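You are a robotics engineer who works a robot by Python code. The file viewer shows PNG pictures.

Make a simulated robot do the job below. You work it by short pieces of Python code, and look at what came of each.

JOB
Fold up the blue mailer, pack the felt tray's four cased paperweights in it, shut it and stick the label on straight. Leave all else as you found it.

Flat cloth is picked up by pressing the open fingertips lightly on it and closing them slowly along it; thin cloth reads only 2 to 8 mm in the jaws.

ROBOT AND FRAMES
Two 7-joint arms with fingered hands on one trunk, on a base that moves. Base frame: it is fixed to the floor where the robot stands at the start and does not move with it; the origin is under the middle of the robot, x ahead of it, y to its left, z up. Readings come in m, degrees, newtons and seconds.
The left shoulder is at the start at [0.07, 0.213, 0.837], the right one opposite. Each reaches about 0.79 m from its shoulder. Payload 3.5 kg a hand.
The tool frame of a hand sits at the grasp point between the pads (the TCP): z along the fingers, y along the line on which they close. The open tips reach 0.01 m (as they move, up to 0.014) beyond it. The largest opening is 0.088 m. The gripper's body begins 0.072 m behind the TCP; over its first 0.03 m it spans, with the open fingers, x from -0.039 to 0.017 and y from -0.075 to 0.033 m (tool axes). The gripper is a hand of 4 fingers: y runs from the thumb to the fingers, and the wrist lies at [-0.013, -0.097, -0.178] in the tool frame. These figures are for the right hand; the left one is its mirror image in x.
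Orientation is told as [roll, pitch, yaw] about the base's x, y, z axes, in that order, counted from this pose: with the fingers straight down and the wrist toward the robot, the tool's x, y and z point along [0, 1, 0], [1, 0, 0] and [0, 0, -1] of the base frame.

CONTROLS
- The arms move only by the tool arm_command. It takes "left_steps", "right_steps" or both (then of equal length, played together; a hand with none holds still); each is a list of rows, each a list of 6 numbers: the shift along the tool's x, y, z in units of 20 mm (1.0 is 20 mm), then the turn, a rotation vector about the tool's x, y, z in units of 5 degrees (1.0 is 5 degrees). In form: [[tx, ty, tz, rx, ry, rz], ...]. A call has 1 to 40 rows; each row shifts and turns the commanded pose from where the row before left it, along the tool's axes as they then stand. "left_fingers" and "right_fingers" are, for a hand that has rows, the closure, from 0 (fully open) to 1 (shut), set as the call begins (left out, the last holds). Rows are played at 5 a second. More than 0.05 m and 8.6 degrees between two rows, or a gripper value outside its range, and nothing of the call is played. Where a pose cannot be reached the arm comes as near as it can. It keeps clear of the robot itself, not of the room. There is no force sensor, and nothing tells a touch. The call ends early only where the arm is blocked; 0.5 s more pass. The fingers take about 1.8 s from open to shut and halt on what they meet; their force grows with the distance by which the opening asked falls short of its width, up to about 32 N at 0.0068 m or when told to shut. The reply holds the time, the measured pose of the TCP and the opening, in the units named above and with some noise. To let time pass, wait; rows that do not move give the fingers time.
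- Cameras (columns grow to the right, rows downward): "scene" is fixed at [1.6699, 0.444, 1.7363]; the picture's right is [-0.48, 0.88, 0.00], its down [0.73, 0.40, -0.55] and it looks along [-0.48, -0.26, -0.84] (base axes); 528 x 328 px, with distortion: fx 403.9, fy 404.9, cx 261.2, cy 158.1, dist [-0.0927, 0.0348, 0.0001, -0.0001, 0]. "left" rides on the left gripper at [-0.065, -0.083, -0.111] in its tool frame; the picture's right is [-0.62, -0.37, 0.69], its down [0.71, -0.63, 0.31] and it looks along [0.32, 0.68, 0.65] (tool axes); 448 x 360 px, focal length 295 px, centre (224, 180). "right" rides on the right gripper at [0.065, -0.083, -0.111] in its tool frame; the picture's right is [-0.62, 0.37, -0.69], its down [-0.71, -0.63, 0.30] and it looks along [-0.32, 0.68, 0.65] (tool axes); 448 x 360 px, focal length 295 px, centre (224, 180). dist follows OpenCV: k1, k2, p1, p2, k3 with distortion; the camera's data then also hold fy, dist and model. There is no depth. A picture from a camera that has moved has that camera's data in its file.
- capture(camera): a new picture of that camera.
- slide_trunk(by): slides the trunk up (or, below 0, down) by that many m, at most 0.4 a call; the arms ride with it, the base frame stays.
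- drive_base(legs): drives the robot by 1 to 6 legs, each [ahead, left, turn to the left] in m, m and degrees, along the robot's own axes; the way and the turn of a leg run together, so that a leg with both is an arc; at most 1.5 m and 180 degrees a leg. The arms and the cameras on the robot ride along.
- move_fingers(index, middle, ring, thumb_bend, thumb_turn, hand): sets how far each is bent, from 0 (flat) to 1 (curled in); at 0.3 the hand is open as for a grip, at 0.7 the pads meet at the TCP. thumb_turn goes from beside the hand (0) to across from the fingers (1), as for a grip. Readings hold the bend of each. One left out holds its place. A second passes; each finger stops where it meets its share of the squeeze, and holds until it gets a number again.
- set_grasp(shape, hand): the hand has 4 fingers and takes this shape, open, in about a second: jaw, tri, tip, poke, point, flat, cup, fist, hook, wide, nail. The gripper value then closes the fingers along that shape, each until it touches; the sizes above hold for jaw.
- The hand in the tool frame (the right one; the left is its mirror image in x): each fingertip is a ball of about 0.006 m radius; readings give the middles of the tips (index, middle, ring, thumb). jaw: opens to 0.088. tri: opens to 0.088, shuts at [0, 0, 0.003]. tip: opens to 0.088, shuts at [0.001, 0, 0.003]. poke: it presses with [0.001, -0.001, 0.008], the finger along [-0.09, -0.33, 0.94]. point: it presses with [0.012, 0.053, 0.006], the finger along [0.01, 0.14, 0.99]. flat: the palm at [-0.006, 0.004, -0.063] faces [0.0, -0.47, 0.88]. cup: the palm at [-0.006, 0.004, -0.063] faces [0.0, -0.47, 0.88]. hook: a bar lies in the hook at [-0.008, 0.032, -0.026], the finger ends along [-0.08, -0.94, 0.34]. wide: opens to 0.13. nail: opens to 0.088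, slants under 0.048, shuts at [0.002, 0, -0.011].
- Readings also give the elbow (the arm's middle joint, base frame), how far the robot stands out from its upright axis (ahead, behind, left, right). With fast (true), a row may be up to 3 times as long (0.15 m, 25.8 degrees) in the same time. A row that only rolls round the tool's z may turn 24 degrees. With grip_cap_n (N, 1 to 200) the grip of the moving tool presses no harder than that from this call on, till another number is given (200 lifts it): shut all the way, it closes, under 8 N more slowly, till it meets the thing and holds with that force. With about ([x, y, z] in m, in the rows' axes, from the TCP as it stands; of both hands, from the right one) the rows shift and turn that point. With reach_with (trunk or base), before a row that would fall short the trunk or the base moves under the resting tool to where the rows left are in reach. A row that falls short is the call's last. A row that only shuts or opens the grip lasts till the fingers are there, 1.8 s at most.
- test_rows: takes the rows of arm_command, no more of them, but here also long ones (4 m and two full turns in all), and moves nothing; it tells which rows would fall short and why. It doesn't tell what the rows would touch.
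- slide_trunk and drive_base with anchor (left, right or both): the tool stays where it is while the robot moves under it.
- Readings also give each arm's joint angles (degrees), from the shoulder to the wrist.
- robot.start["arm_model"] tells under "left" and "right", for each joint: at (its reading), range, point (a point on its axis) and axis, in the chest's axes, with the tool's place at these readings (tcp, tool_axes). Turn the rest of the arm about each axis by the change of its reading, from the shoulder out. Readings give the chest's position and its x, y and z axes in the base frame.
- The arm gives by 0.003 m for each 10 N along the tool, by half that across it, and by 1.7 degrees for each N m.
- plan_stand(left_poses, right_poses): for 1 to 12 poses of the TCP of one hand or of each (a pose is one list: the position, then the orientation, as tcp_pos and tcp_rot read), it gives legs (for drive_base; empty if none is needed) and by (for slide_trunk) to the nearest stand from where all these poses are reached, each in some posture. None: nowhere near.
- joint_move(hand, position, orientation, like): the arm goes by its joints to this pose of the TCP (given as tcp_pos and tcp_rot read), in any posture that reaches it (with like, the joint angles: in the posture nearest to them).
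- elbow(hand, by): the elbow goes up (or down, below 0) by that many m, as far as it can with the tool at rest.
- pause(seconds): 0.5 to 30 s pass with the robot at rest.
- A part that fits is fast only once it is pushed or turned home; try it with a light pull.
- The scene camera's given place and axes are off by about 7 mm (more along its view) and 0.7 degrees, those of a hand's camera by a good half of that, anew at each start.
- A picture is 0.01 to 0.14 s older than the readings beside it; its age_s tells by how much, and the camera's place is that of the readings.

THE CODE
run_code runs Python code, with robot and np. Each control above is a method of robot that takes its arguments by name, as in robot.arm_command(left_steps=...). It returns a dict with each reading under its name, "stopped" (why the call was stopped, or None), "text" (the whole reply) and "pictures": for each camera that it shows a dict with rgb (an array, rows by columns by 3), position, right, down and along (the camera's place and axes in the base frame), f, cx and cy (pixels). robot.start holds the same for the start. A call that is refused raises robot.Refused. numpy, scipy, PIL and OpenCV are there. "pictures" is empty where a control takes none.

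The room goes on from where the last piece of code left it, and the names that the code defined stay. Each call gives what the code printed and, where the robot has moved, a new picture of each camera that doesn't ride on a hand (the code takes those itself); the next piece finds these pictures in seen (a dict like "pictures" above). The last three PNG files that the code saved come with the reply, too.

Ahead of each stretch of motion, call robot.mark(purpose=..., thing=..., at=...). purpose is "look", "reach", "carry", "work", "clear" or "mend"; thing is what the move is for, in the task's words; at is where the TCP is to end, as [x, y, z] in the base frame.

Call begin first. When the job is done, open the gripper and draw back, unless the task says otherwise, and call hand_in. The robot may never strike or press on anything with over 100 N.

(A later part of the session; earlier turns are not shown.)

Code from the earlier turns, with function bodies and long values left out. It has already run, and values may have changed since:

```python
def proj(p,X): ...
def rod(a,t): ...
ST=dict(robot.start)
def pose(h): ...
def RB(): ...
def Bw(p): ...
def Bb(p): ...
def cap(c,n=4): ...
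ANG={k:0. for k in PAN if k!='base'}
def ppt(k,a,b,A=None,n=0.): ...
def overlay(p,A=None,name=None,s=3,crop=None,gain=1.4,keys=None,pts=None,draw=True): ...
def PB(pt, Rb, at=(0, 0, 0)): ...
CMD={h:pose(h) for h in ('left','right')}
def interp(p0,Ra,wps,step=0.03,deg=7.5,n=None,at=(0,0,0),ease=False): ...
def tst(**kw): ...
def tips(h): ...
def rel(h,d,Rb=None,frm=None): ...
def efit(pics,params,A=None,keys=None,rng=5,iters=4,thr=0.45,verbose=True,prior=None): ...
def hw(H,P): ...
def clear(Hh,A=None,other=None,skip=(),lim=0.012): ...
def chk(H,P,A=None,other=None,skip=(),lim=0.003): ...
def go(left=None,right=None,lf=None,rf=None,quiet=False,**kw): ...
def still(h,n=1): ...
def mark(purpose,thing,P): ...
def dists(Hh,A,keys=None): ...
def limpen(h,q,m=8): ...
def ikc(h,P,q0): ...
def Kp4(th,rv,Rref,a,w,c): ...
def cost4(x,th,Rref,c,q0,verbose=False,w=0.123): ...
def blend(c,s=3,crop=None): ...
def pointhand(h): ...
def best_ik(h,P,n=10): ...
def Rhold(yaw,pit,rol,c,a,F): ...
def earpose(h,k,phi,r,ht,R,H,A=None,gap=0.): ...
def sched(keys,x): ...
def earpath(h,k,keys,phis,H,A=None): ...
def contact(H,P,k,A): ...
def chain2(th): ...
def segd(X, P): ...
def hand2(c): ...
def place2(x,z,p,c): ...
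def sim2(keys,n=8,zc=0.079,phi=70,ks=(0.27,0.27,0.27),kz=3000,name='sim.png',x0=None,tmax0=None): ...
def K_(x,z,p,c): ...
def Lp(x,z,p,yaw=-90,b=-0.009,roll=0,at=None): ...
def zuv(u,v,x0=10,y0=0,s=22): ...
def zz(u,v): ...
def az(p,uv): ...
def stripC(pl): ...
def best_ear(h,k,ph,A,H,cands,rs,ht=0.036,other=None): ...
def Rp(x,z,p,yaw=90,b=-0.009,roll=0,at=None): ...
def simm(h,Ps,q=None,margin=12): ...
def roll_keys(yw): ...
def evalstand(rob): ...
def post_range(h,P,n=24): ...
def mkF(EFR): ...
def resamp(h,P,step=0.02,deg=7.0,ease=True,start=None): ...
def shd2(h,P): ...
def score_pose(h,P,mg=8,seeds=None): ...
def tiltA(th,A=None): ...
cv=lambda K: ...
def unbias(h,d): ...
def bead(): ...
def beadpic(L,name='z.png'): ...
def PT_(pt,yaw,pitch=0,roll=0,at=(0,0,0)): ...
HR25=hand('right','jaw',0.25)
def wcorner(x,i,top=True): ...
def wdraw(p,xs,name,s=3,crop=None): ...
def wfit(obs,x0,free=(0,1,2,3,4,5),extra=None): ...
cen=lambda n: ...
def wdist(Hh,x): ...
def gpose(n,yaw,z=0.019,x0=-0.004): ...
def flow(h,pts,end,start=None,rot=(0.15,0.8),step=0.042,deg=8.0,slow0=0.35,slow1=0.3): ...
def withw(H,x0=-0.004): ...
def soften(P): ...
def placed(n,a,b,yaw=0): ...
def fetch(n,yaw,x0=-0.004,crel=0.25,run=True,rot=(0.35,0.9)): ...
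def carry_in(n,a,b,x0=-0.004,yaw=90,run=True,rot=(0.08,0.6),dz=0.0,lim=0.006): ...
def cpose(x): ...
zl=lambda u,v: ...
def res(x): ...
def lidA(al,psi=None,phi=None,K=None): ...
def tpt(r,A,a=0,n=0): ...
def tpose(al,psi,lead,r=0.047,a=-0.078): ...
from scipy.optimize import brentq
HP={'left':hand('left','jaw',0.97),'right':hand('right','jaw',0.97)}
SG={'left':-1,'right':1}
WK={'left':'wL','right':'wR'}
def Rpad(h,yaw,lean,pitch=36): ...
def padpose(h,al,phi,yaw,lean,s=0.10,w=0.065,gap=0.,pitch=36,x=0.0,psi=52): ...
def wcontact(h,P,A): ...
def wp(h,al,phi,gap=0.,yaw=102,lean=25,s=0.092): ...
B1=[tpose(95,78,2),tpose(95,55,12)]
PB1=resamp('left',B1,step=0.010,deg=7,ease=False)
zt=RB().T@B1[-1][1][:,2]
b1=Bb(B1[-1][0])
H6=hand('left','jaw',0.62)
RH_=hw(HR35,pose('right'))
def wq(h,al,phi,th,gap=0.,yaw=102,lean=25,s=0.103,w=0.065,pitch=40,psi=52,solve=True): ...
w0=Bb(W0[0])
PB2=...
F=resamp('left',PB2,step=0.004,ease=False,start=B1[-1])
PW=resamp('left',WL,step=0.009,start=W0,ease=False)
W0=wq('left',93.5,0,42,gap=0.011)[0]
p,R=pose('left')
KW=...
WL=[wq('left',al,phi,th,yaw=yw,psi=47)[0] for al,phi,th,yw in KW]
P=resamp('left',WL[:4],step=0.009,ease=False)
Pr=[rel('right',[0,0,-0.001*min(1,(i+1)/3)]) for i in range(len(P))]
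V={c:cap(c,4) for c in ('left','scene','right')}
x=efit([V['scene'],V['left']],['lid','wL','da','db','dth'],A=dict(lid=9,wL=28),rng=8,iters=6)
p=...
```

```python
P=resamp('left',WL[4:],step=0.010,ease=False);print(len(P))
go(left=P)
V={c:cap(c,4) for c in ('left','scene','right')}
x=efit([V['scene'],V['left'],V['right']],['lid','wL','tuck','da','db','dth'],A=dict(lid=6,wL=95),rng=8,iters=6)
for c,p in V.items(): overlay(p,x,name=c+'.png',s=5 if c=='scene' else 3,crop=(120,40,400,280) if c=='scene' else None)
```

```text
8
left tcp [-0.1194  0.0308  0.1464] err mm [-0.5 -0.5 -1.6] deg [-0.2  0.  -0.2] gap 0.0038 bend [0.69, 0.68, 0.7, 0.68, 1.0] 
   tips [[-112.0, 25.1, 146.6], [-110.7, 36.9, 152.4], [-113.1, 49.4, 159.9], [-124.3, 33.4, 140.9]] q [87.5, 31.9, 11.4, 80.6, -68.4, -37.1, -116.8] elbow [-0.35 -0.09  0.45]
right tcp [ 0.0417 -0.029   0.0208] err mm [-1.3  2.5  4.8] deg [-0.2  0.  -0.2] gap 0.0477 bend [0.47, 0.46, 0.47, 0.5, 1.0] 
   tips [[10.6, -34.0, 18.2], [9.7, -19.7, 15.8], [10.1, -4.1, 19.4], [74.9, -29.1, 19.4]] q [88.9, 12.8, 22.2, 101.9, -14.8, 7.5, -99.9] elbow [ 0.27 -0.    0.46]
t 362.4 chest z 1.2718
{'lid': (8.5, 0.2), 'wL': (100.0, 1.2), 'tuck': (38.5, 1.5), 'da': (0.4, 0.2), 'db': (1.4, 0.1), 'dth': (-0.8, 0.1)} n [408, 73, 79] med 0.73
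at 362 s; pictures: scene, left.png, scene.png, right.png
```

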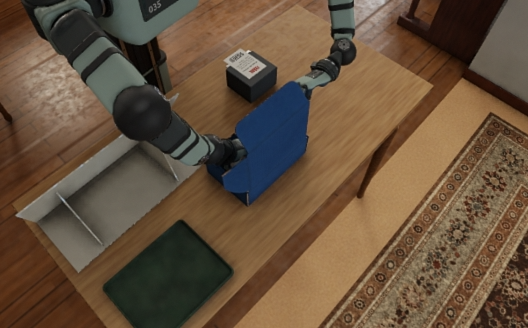

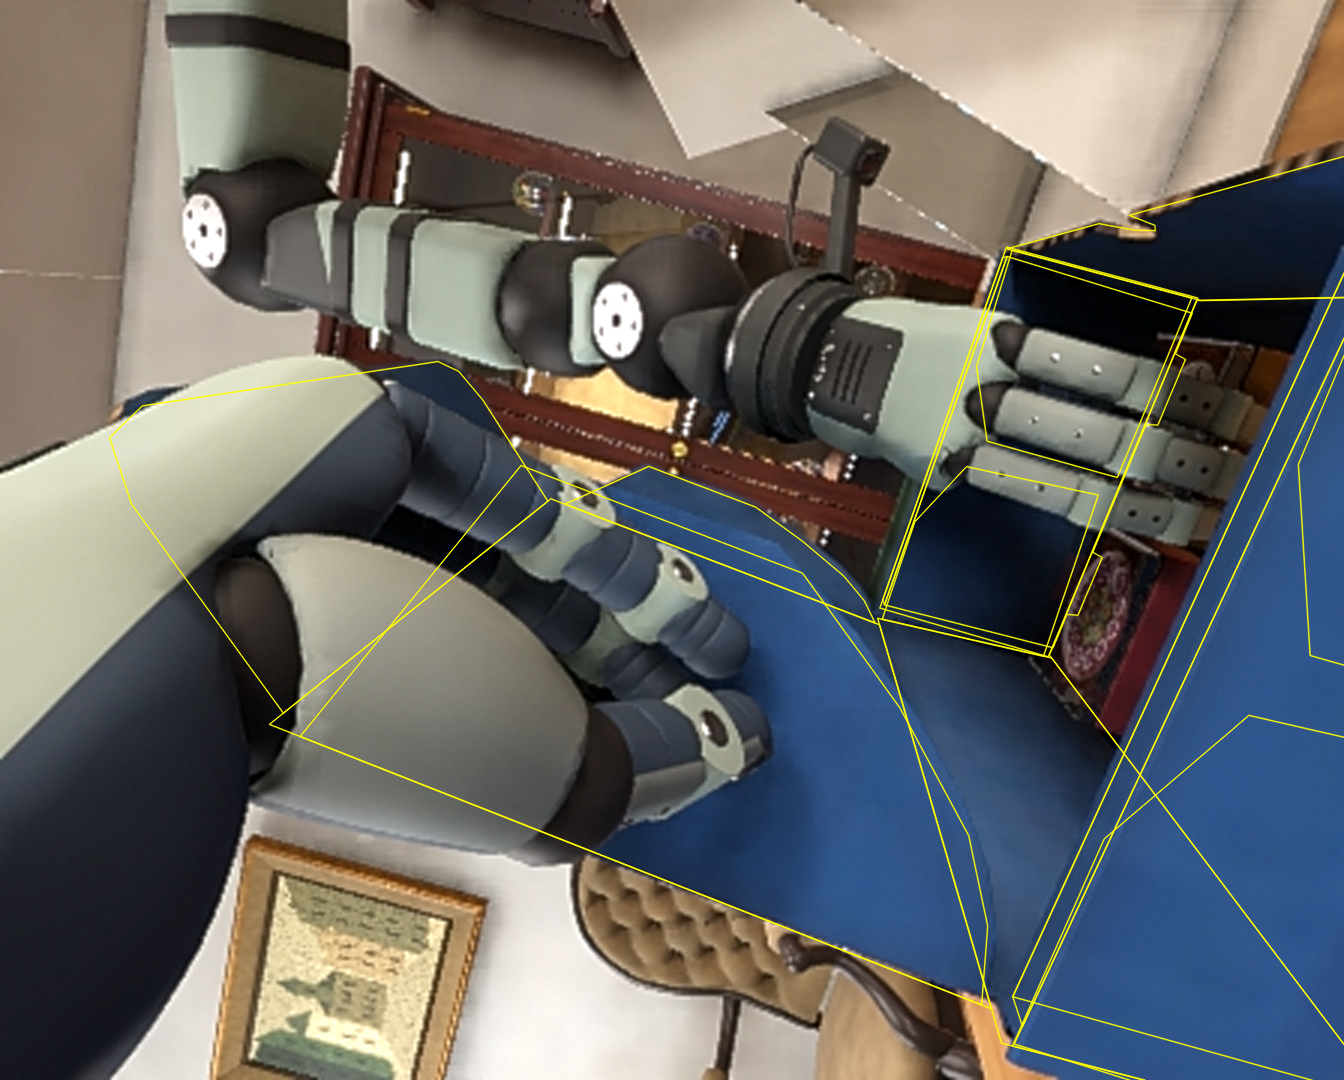

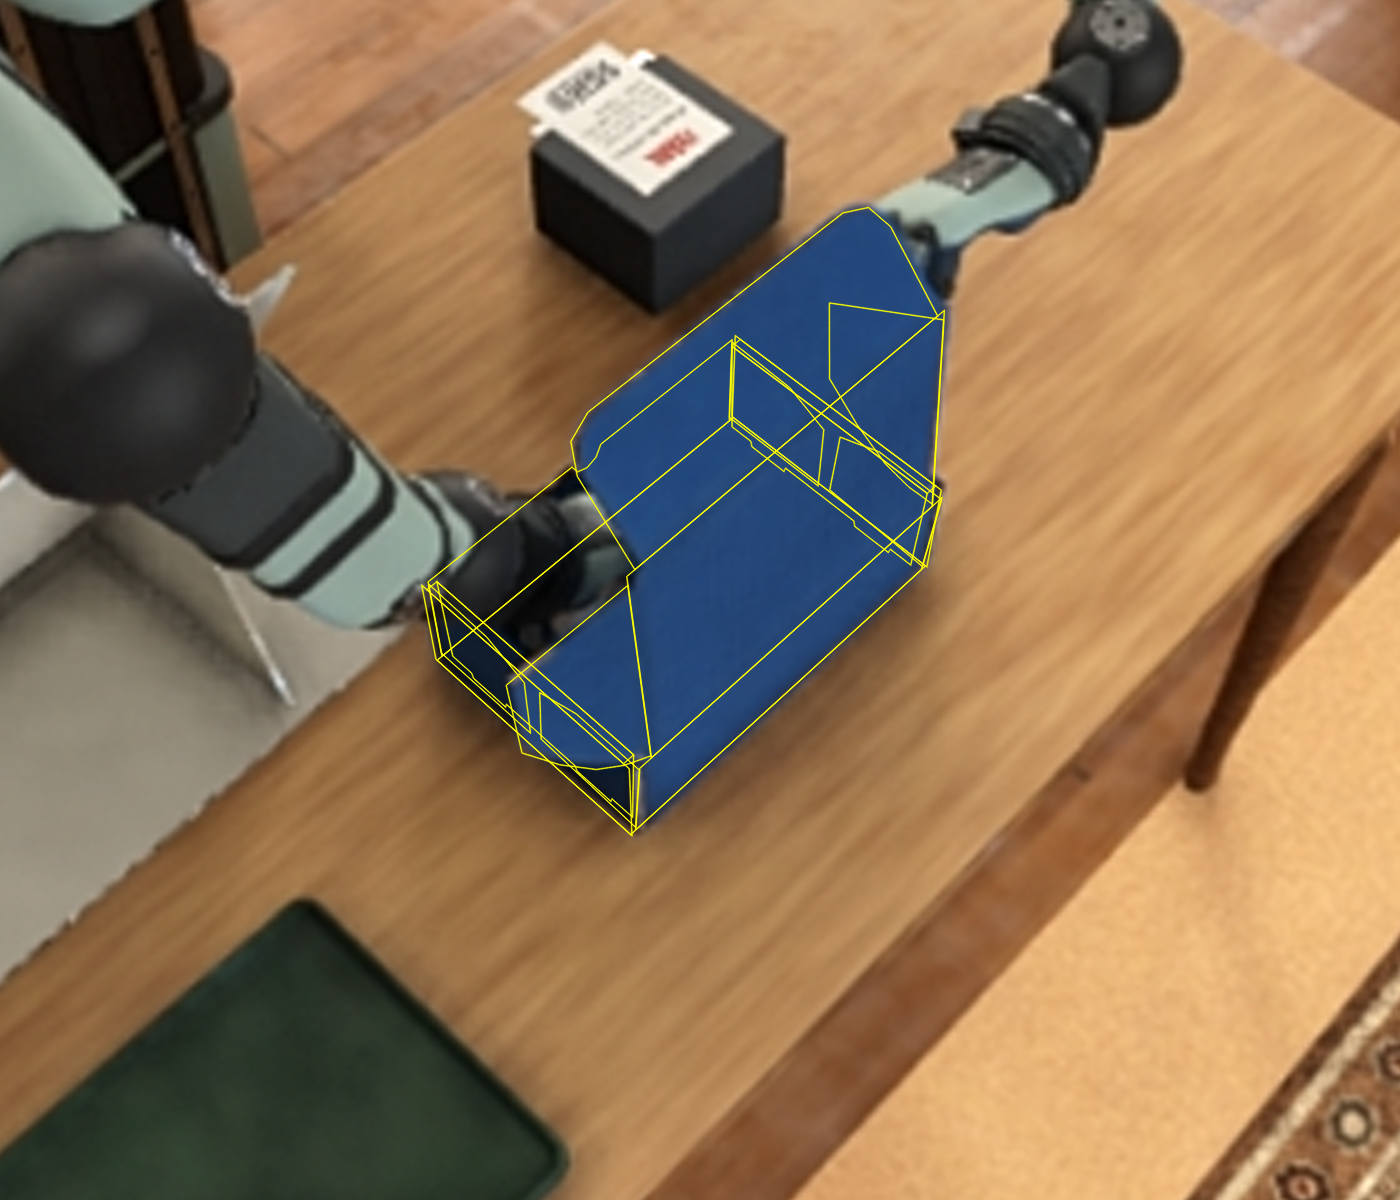

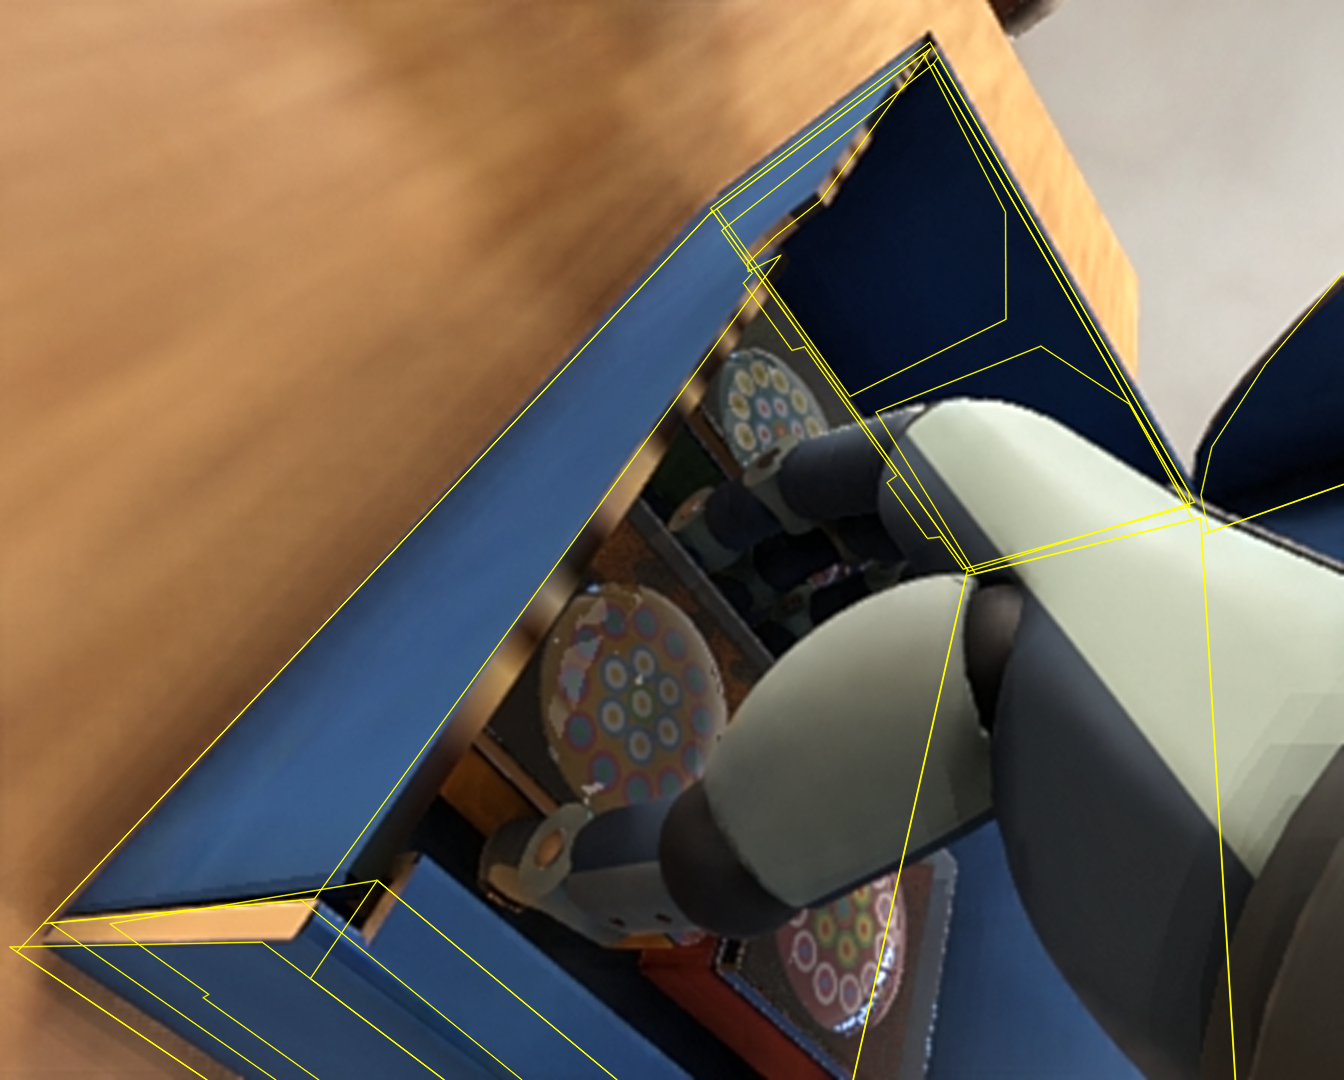

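```python
x=efit([V['scene']],['lid','tuck'],A=dict(lid=8,tuck=42,wL=98,db=2.6,da=1),keys=['lid','tuck','wR'],rng=6,iters=6)
x=efit([V['left']],['lid','wR'],A=dict(lid=8,tuck=42,wL=98),keys=['lid','wR'],rng=6,iters=6)
ANG['lid']=7.5;ANG['wL']=98;ANG['tuck']=42
R0_=wq('right',86.5,13,42,gap=0.011,psi=42)[0];r0=Bb(R0_[0]);s=Bb(CMD['right'][0]);print(r0,s)
S0=rel('right',[0,0,0.0045])
PR=flow('right',[s+[0,0,0.045],s+[0.006,0.002,0.092],[0.11,-0.015,0.135],[0.195,0.03,0.15],[0.207,0.08,0.15]],R0_,start=S0,rot=(0.3,0.9),step=0.04)
F=resamp('right',PR,step=0.004,ease=False,start=S0);LH_=hw(HP['left'],pose('left'))
print(len(PR),chk(HR25,F[:-25],other=LH_,skip=('base','table'),lim=0.012),chk(HP['right'],F[30:],other=LH_,lim=0.012))
print([Bb(p[0]).round(3).tolist() for p in PR])
KR=[(86.5,13,40,102),(85,20,42,102),(84.5,32,38,102),(84.5,45,30,102),(85,60,22,100),(86,75,12,98),(87,88,4,96),(88,98,0,94)]
WR=[wq('right',al,phi,th,yaw=yw,psi=42)[0] for al,phi,th,yw in KR]
PWR=resamp('right',WR,step=0.01,start=R0_,ease=False)
# lid swing: both hands ride round the lid's hinge
HG=ppt('lid',0,0.151,ANG,0);print(HG)
def swing(h,P,db,turn=0.0,pt=None):
    """carry the pad's contact point round the hinge by db degrees; the hand itself turns by turn*db"""
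    pt=np.array([SG[h]*-0.016,0.022,-0.008]) if pt is None else pt
    c=Bb(P[0]+P[1]@pt);Q=rod([1,0,0],np.radians(db));c2=HG+Q@(c-HG);c2[0]=c[0]
    return PB(c2,rod([1,0,0],np.radians(turn*db))@RB().T@P[1],pt)
for turn in (0,0.3):
  for db in (0,20,35,45):
    A={**lidA(86-db,42,96)};a_,b_=swing('left',WL[-1],db,turn),swing('right',WR[-1],db,turn)
    print(turn,db,Bb(a_[0]).round(3),[str(v) for v in wcontact('left',a_,A)],clear(hw(HP['left'],a_),A,skip=('wL',),lim=0.012),clear(hw(HP['right'],b_),A,skip=('wR',),lim=0.02))
  SW=[swing('right',WR[-1],db,turn) for db in range(5,50,5)]
  o=simm('right',[S0]+PR+PWR+SW);print(turn,[round(v[2],3) for v in o[::3]],round(o[-1][2],3),max(v[0] for v in o))
tst(right=[S0]+PR+PWR+SW)
```

```text
{'lid': (9.2, 0.3), 'tuck': (36.9, 1.9)} n [86] med 0.5
{'lid': (6.8, 0.2), 'wR': (18.6, 1.4)} n [22] med 0.04
[0.188102   0.09322971 0.14928065] [ 0.043  -0.0315  0.016 ]
12 {} {'ring-wR': (8.9, 33), 'index-wR': (11.5, 52)}
[[0.043, -0.032, 0.04], [0.043, -0.031, 0.069], [0.048, -0.03, 0.106], [0.079, -0.023, 0.126], [0.112, -0.014, 0.136], [0.137, -0.006, 0.141], [0.159, 0.003, 0.145], [0.181, 0.015, 0.149], [0.197, 0.035, 0.15], [0.205, 0.066, 0.15], [0.202, 0.087, 0.15], [0.188, 0.093, 0.149]]
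[0.         0.08057864 0.07611011]
0 0 [-0.119  0.031  0.148] ['middle', 'w', '0.036', 's', '0.077', 'd', '-1.5'] {} {'ring-lid': 16.8}
0 20 [-0.119  0.001  0.127] ['middle', 'w', '0.043', 's', '0.078', 'd', '-0.7'] {} {}
0 35 [-0.119 -0.016  0.105] ['middle', 'w', '0.049', 's', '0.08', 'd', '-0.2'] {} {'ring-lid': 16.5, 'thumb-oR': 14.2, 'index-sR': 19.4, 'thumb-sR': 13.0, 'thumb-iR': 15.6}
0 45 [-0.119 -0.024  0.088] ['middle', 'w', '0.052', 's', '0.083', 'd', '0.1'] {'index-eFL': 8.2, 'thumb-eFL': 6.1, 'index-oL': 6.0, 'middle-oL': 11.1, 'thumb-oL': -2.5, 'index-sL': 2.7, 'middle-sL': 7.9, 'thumb-sL': -3.2, 'index-iL': 3.9, 'middle-iL': 8.9, 'thumb-iL': 2.0} {'ring-lid': 14.4, 'index-eFR': 8.2, 'middle-eFR': 17.9, 'thumb-eFR': 6.1, 'index-oR': 6.0, 'middle-oR': 11.1, 'ring-oR': 18.6, 'thumb-oR': -2.5, 'index-sR': 2.7, 'middle-sR': 7.9, 'ring-sR': 16.4, 'thumb-sR': -3.2, 'index-iR': 3.9, 'middle-iR': 8.9, 'ring-iR': 17.6, 'thumb-iR': 2.0}
0 [np.float64(0.079), np.float64(0.078), np.float64(0.096), np.float64(0.112), np.float64(0.123), np.float64(0.121), np.float64(0.114), np.float64(0.101), np.float64(0.086), np.float64(0.067), np.float64(0.053)] 0.044 0.00029279137958151404
0.3 0 [-0.119  0.031  0.148] ['middle', 'w', '0.036', 's', '0.077', 'd', '-1.5'] {} {'ring-lid': 16.8}
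0.3 20 [-0.119  0.003  0.127] ['middle', 'w', '0.041', 's', '0.078', 'd', '-1.0'] {} {}
0.3 35 [-0.119 -0.012  0.105] ['middle', 'w', '0.045', 's', '0.079', 'd', '-0.6'] {} {'ring-lid': 19.1, 'thumb-oR': 14.5, 'index-sR': 18.1, 'thumb-sR': 13.4, 'index-iR': 19.3, 'thumb-iR': 15.9}
0.3 45 [-0.119 -0.018  0.088] ['middle', 'w', '0.047', 's', '0.08', 'd', '-0.3'] {'index-eFL': 9.3, 'thumb-eFL': 10.0, 'index-oL': 4.8, 'thumb-oL': -1.9, 'index-sL': 1.2, 'middle-sL': 9.1, 'thumb-sL': -2.7, 'index-iL': 2.4, 'middle-iL': 10.2, 'thumb-iL': 2.3} {'ring-lid': 17.3, 'index-eFR': 9.3, 'thumb-eFR': 10.0, 'index-oR': 4.8, 'middle-oR': 12.2, 'thumb-oR': -1.9, 'index-sR': 1.2, 'middle-sR': 9.1, 'thumb-sR': -2.7, 'index-iR': 2.4, 'middle-iR': 10.2, 'thumb-iR': 2.3}
0.3 [np.float64(0.079), np.float64(0.078), np.float64(0.096), np.float64(0.112), np.float64(0.123), np.float64(0.121), np.float64(0.114), np.float64(0.101), np.float64(0.085), np.float64(0.064), np.float64(0.046)] 0.036 0.00029279137958151404
every row is in reach
at 362 s; pictures: scene
```

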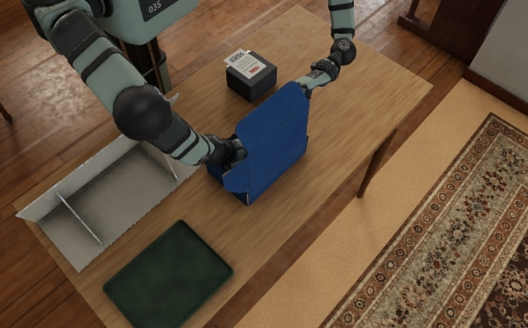

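```python
ANG['wR']=15
LE=wq('left',86,72,14,yaw=98,s=0.112,psi=42)[0]
R0_=wq('right',86.5,15,42,gap=0.012,psi=42,s=0.110)[0]
PR=flow('right',[s+[0,0,0.045],s+[0.006,0.001,0.094],[0.115,-0.022,0.138],[0.203,0.022,0.156],[0.212,0.078,0.157]],R0_,start=S0,rot=(0.3,0.9),step=0.04)
F=resamp('right',PR,step=0.004,ease=False,start=S0)
print(len(PR),chk(HR25,F[:-25],other=LH_,skip=('base','table'),lim=0.014),chk(HP['right'],F[30:],other=LH_,lim=0.014))
P1=[rel('right',[0,0,0.001]),rel('right',[0,0,0.003]),S0]
Pl=resamp('left',[LE],step=0.008,ease=False);print(len(Pl))
if tst(right=P1+PR,left=Pl):
    mark('clear','yellow paperweight',PR[3])
    go(right=P1+PR[:4],left=Pl,rf=0.25,grip_cap_n=200,quiet=True)
    mark('reach','right wing of the lid',R0_)
    go(right=PR[4:],rf=0.97)
    V={c:cap(c,4) for c in ('left','scene','right')}
    x=efit([V['scene'],V['left'],V['right']],['lid','wL','wR','tuck','da','db','dth'],A=dict(lid=6,wL=72),rng=8,iters=6)
    for c,p in V.items(): overlay(p,x,name=c+'.png',s=5 if c=='scene' else 3,crop=(120,40,400,280) if c=='scene' else None)
```

```text
12 {} {'index-wR': (12.5, 56)}
3
every row is in reach
left tcp [-0.1375  0.0334  0.1543] err mm [ 2.3  1.  -0.4] deg [-0.3 -0.5 -0. ] gap 0.0034 bend [0.69, 0.68, 0.68, 0.68, 1.0] 
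   tips [[-130.4, 27.3, 154.4], [-128.2, 39.8, 158.9], [-128.5, 51.6, 168.6], [-142.3, 36.3, 148.9]] q [88.4, 33.2, 11.4, 77.0, -69.7, -43.2, -113.8] elbow [-0.36 -0.09  0.46]
right tcp [0.1886 0.0931 0.1563] err mm [0.3 1.8 0.2] deg [-0.2  0.1 -0.1] gap 0.0036 bend [0.71, 0.7, 0.69, 0.67, 1.0] 
   tips [[183.7, 86.3, 155.0], [180.9, 98.3, 161.3], [178.2, 110.1, 169.2], [193.2, 95.0, 151.6]] q [85.2, 47.5, 30.9, 74.2, -48.1, -56.0, -121.1] elbow [ 0.43 -0.07  0.45]
t 367.7 chest z 1.2726
{'lid': (7.3, 0.1), 'wL': (87.3, 1.5), 'wR': (14.5, 0.3), 'tuck': (36.9, 1.0), 'da': (1.2, 0.2), 'db': (1.8, 0.1), 'dth': (-0.4, 0.1)} n [412, 179, 372] med 1.01
at 368 s; pictures: scene, left.png, scene.png, right.png
```

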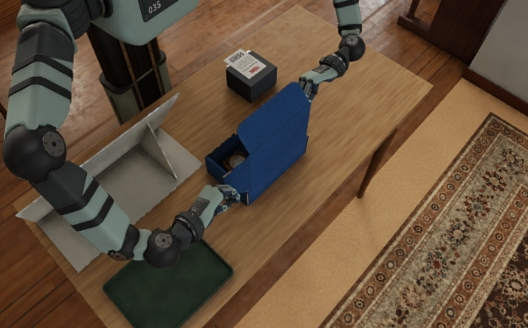

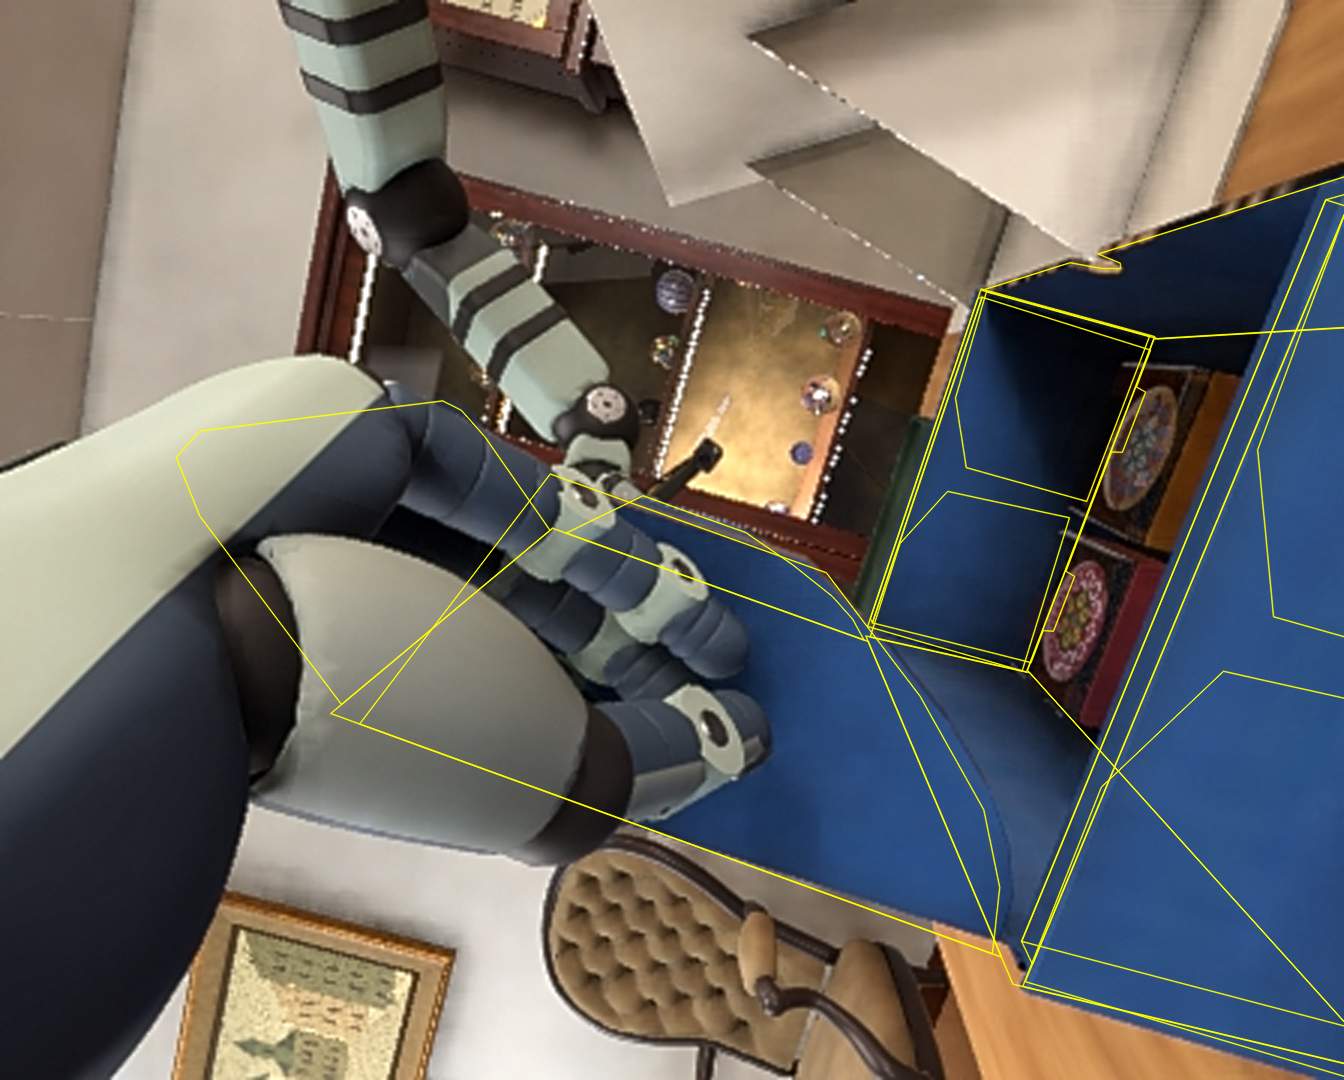

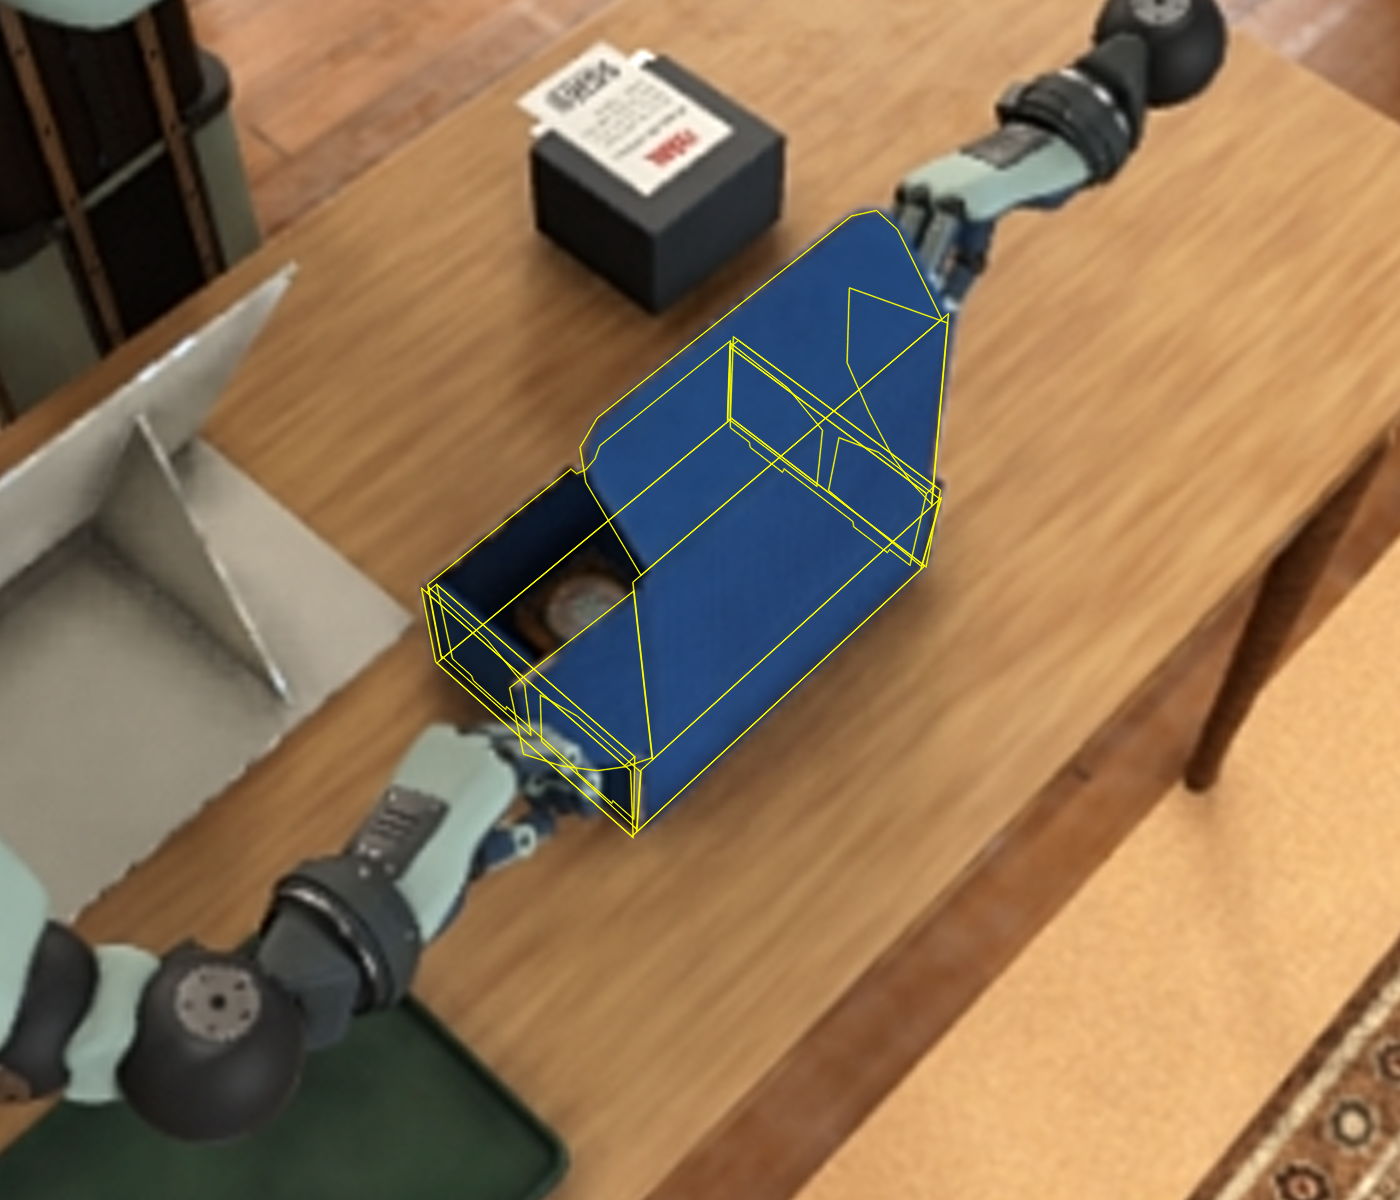

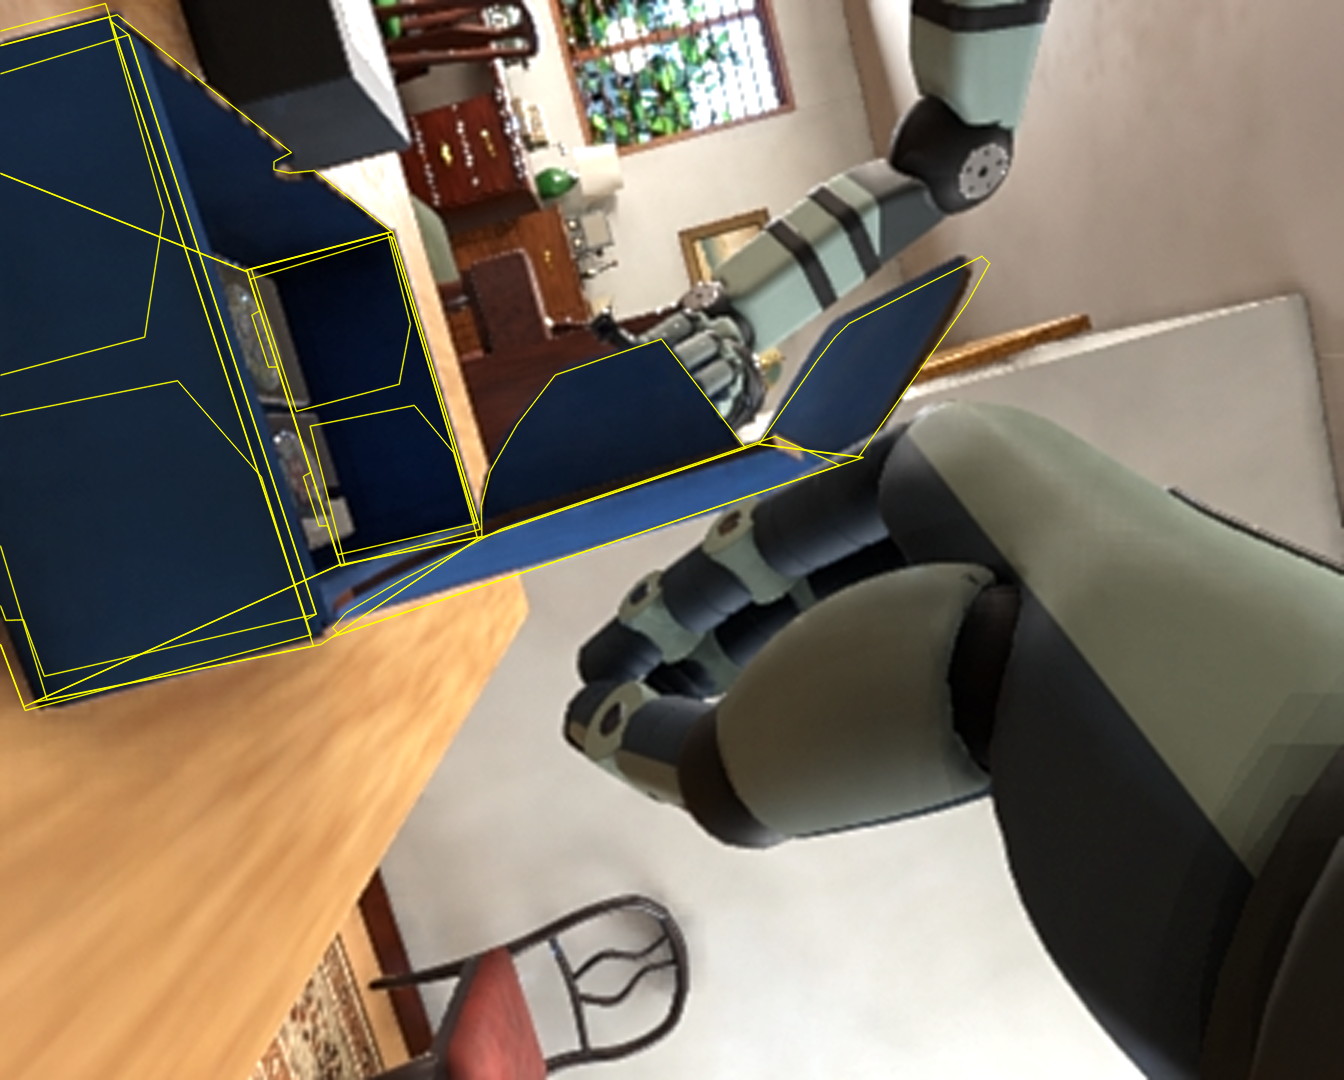

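```python
ANG.update(lid=7.3,tuck=38,wR=14.5,wL=76)
KR=[(86.3,14.5,40,102),(85.3,21,42,102),(85,32,38,102),(85,45,30,102),(85.3,60,22,100),(86,75,12,98),(86.5,88,4,96),(87,98,0,94)]
WR=[wq('right',al,phi,th,yaw=yw,psi=38,s=0.110)[0] for al,phi,th,yw in KR]
LW=[wq('left',al,phi,th,yaw=yw,psi=38,s=0.112)[0] for al,phi,th,yw in ((86.5,88,4,96),(87,98,0,94))]
Pa=resamp('right',WR[:4],step=0.009,ease=False);n=len(Pa);print(n)
Pl=still('left',2)+interp(*CMD['left'],[LW[0]],n=n-2)
mark('work','wings of the lid',WR[-1])
go(right=Pa,left=Pl)
V={c:cap(c,4) for c in ('left','scene','right')}
x=efit([V['scene'],V['left'],V['right']],['lid','wL','wR','da','db','dth'],A=dict(lid=8,wL=90,wR=45),rng=8,iters=6)
for c,p in V.items(): overlay(p,x,name=c+'.png',s=5 if c=='scene' else 3,crop=(120,40,400,280) if c=='scene' else None)
```

```text
6
left tcp [-0.1249  0.0293  0.1552] err mm [1.  0.9 0.1] deg [-0.   0.1 -0.3] gap 0.0033 bend [0.69, 0.69, 0.69, 0.68, 1.0] 
   tips [[-117.7, 23.3, 155.3], [-116.9, 35.3, 161.7], [-116.4, 47.6, 169.7], [-129.8, 32.0, 149.8]] q [89.2, 32.0, 9.8, 80.8, -68.8, -39.2, -116.6] elbow [-0.35 -0.09  0.46]
right tcp [0.1655 0.0498 0.1517] err mm [ 1.3  0.3 -1.2] deg [-0.4  0.2 -0.1] gap 0.0026 bend [0.68, 0.68, 0.69, 0.68, 1.0] 
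   tips [[157.9, 42.7, 150.0], [156.8, 56.8, 157.0], [155.0, 66.9, 164.6], [170.2, 53.0, 145.9]] q [91.0, 47.6, 22.6, 88.3, -44.3, -47.1, -130.7] elbow [ 0.43 -0.07  0.47]
t 369.4 chest z 1.2735
{'lid': (9.2, 0.1), 'wL': (93.5, 10.0), 'wR': (33.0, 0.5), 'da': (1.1, 0.2), 'db': (-2.2, 0.1), 'dth': (-2.3, 0.1)} n [378, 145, 286] med 0.75
at 369 s; pictures: scene, left.png, scene.png, right.png
```

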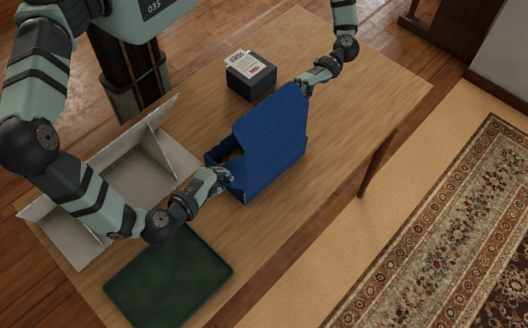

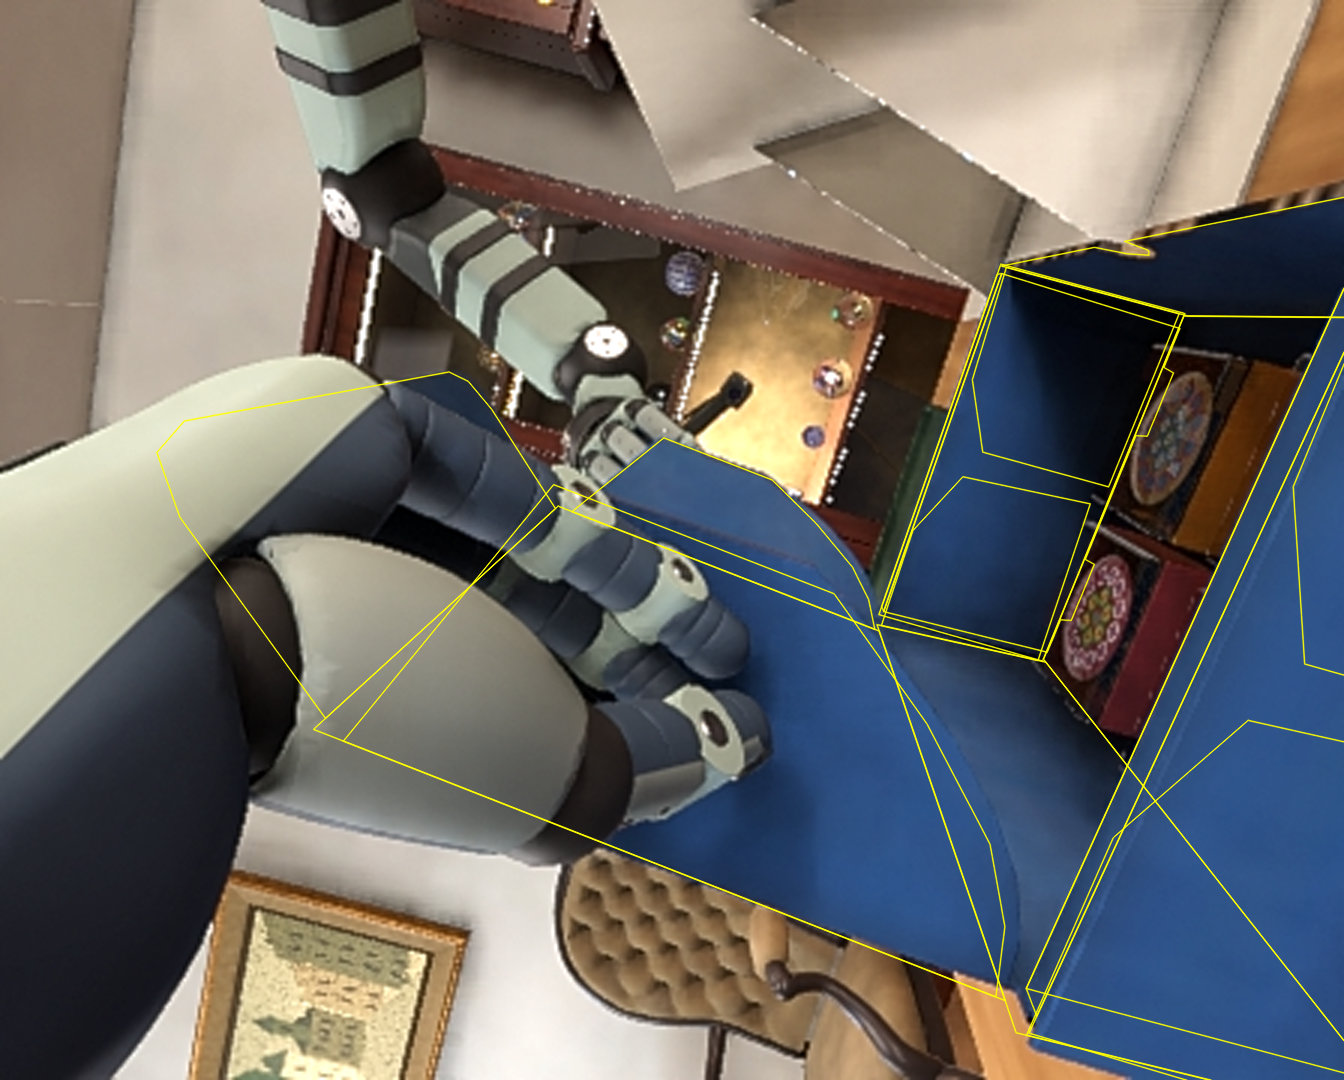

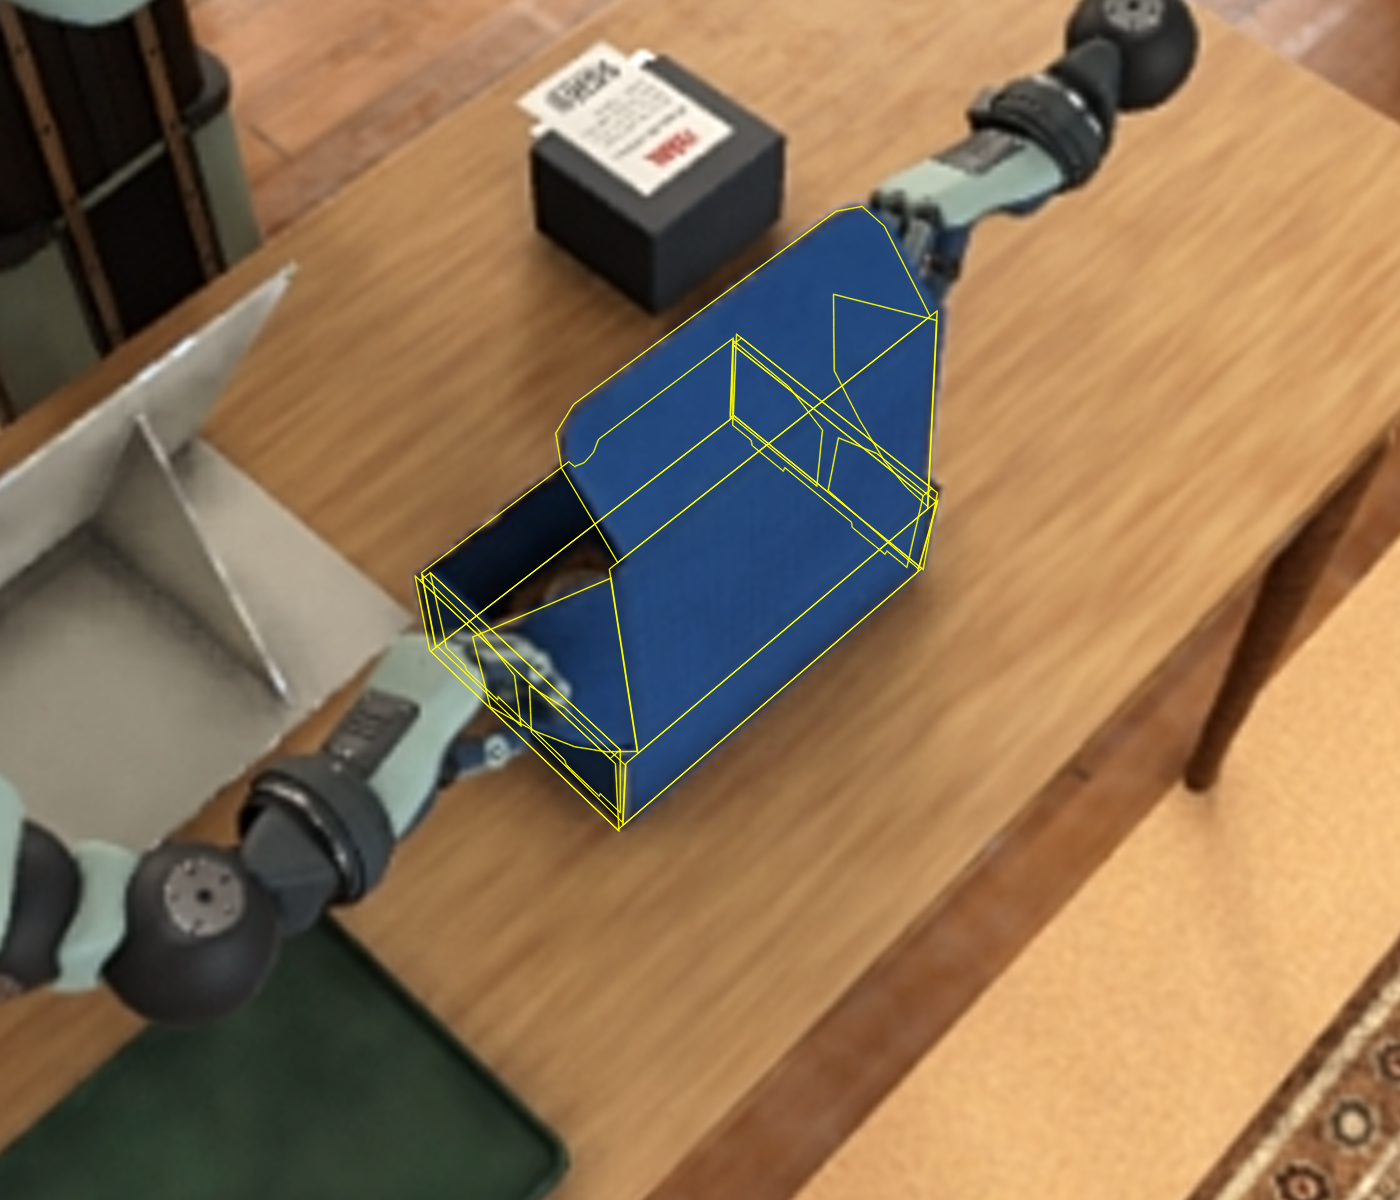

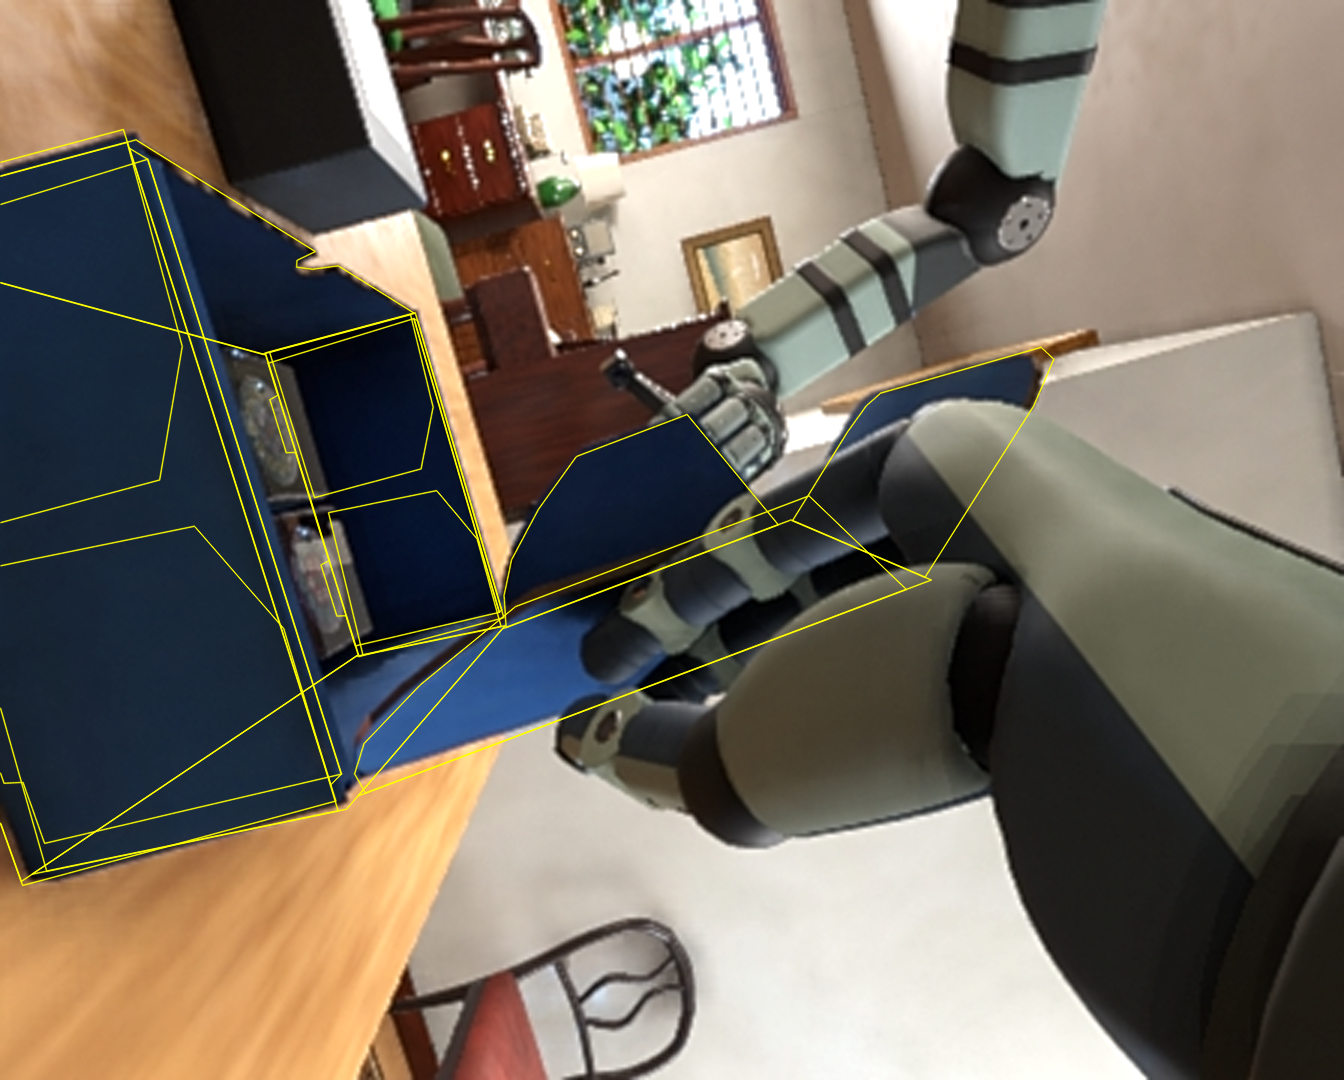

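```python
Pa=resamp('right',[rel('right',[0,0.001,0],frm=WR[4]),rel('right',[0,0.001,0],frm=WR[5]),WR[6]],step=0.009,ease=False);n=len(Pa);print(n)
Pl=interp(*CMD['left'],[rel('left',[0.003,0,0])],n=n)
go(right=Pa,left=Pl)
V={c:cap(c,4) for c in ('left','scene','right')}
x=efit([V['scene'],V['left'],V['right']],['lid','wL','wR','da','db','dth'],A=dict(lid=8,wL=92,wR=85,db=-2,dth=-2),rng=8,iters=6)
for c,p in V.items(): overlay(p,x,name=c+'.png',s=5 if c=='scene' else 3,crop=(120,40,400,280) if c=='scene' else None)
```

```text
5
left tcp [-0.1228  0.0278  0.1554] err mm [ 0.1 -0.6  0.3] deg [-0.   0.1 -0.3] gap 0.003 bend [0.69, 0.68, 0.69, 0.68, 1.0] 
   tips [[-115.6, 21.8, 155.5], [-112.8, 35.0, 160.7], [-114.3, 46.1, 169.9], [-127.6, 30.5, 150.0]] q [89.5, 31.7, 9.5, 81.5, -68.7, -38.6, -117.1] elbow [-0.36 -0.09  0.47]
right tcp [0.1262 0.0282 0.1521] err mm [ 0.3 -0.2 -1. ] deg [-0.3 -0.   0.1] gap 0.0032 bend [0.69, 0.69, 0.69, 0.68, 1.0] 
   tips [[119.4, 21.0, 151.2], [118.6, 34.8, 157.4], [117.9, 46.2, 165.4], [131.0, 31.0, 146.1]] q [90.4, 46.7, 21.4, 98.3, -45.0, -34.8, -135.3] elbow [ 0.43 -0.07  0.47]
t 371.7 chest z 1.2735
{'lid': (14.5, 0.2), 'wL': (74.3, 1.0), 'wR': (85.4, 21.0), 'da': (5.0, 0.3), 'db': (-13.0, 0.2), 'dth': (-6.1, 0.1)} n [204, 141, 109] med 1.5
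at 372 s; pictures: scene, left.png, scene.png, right.png
```

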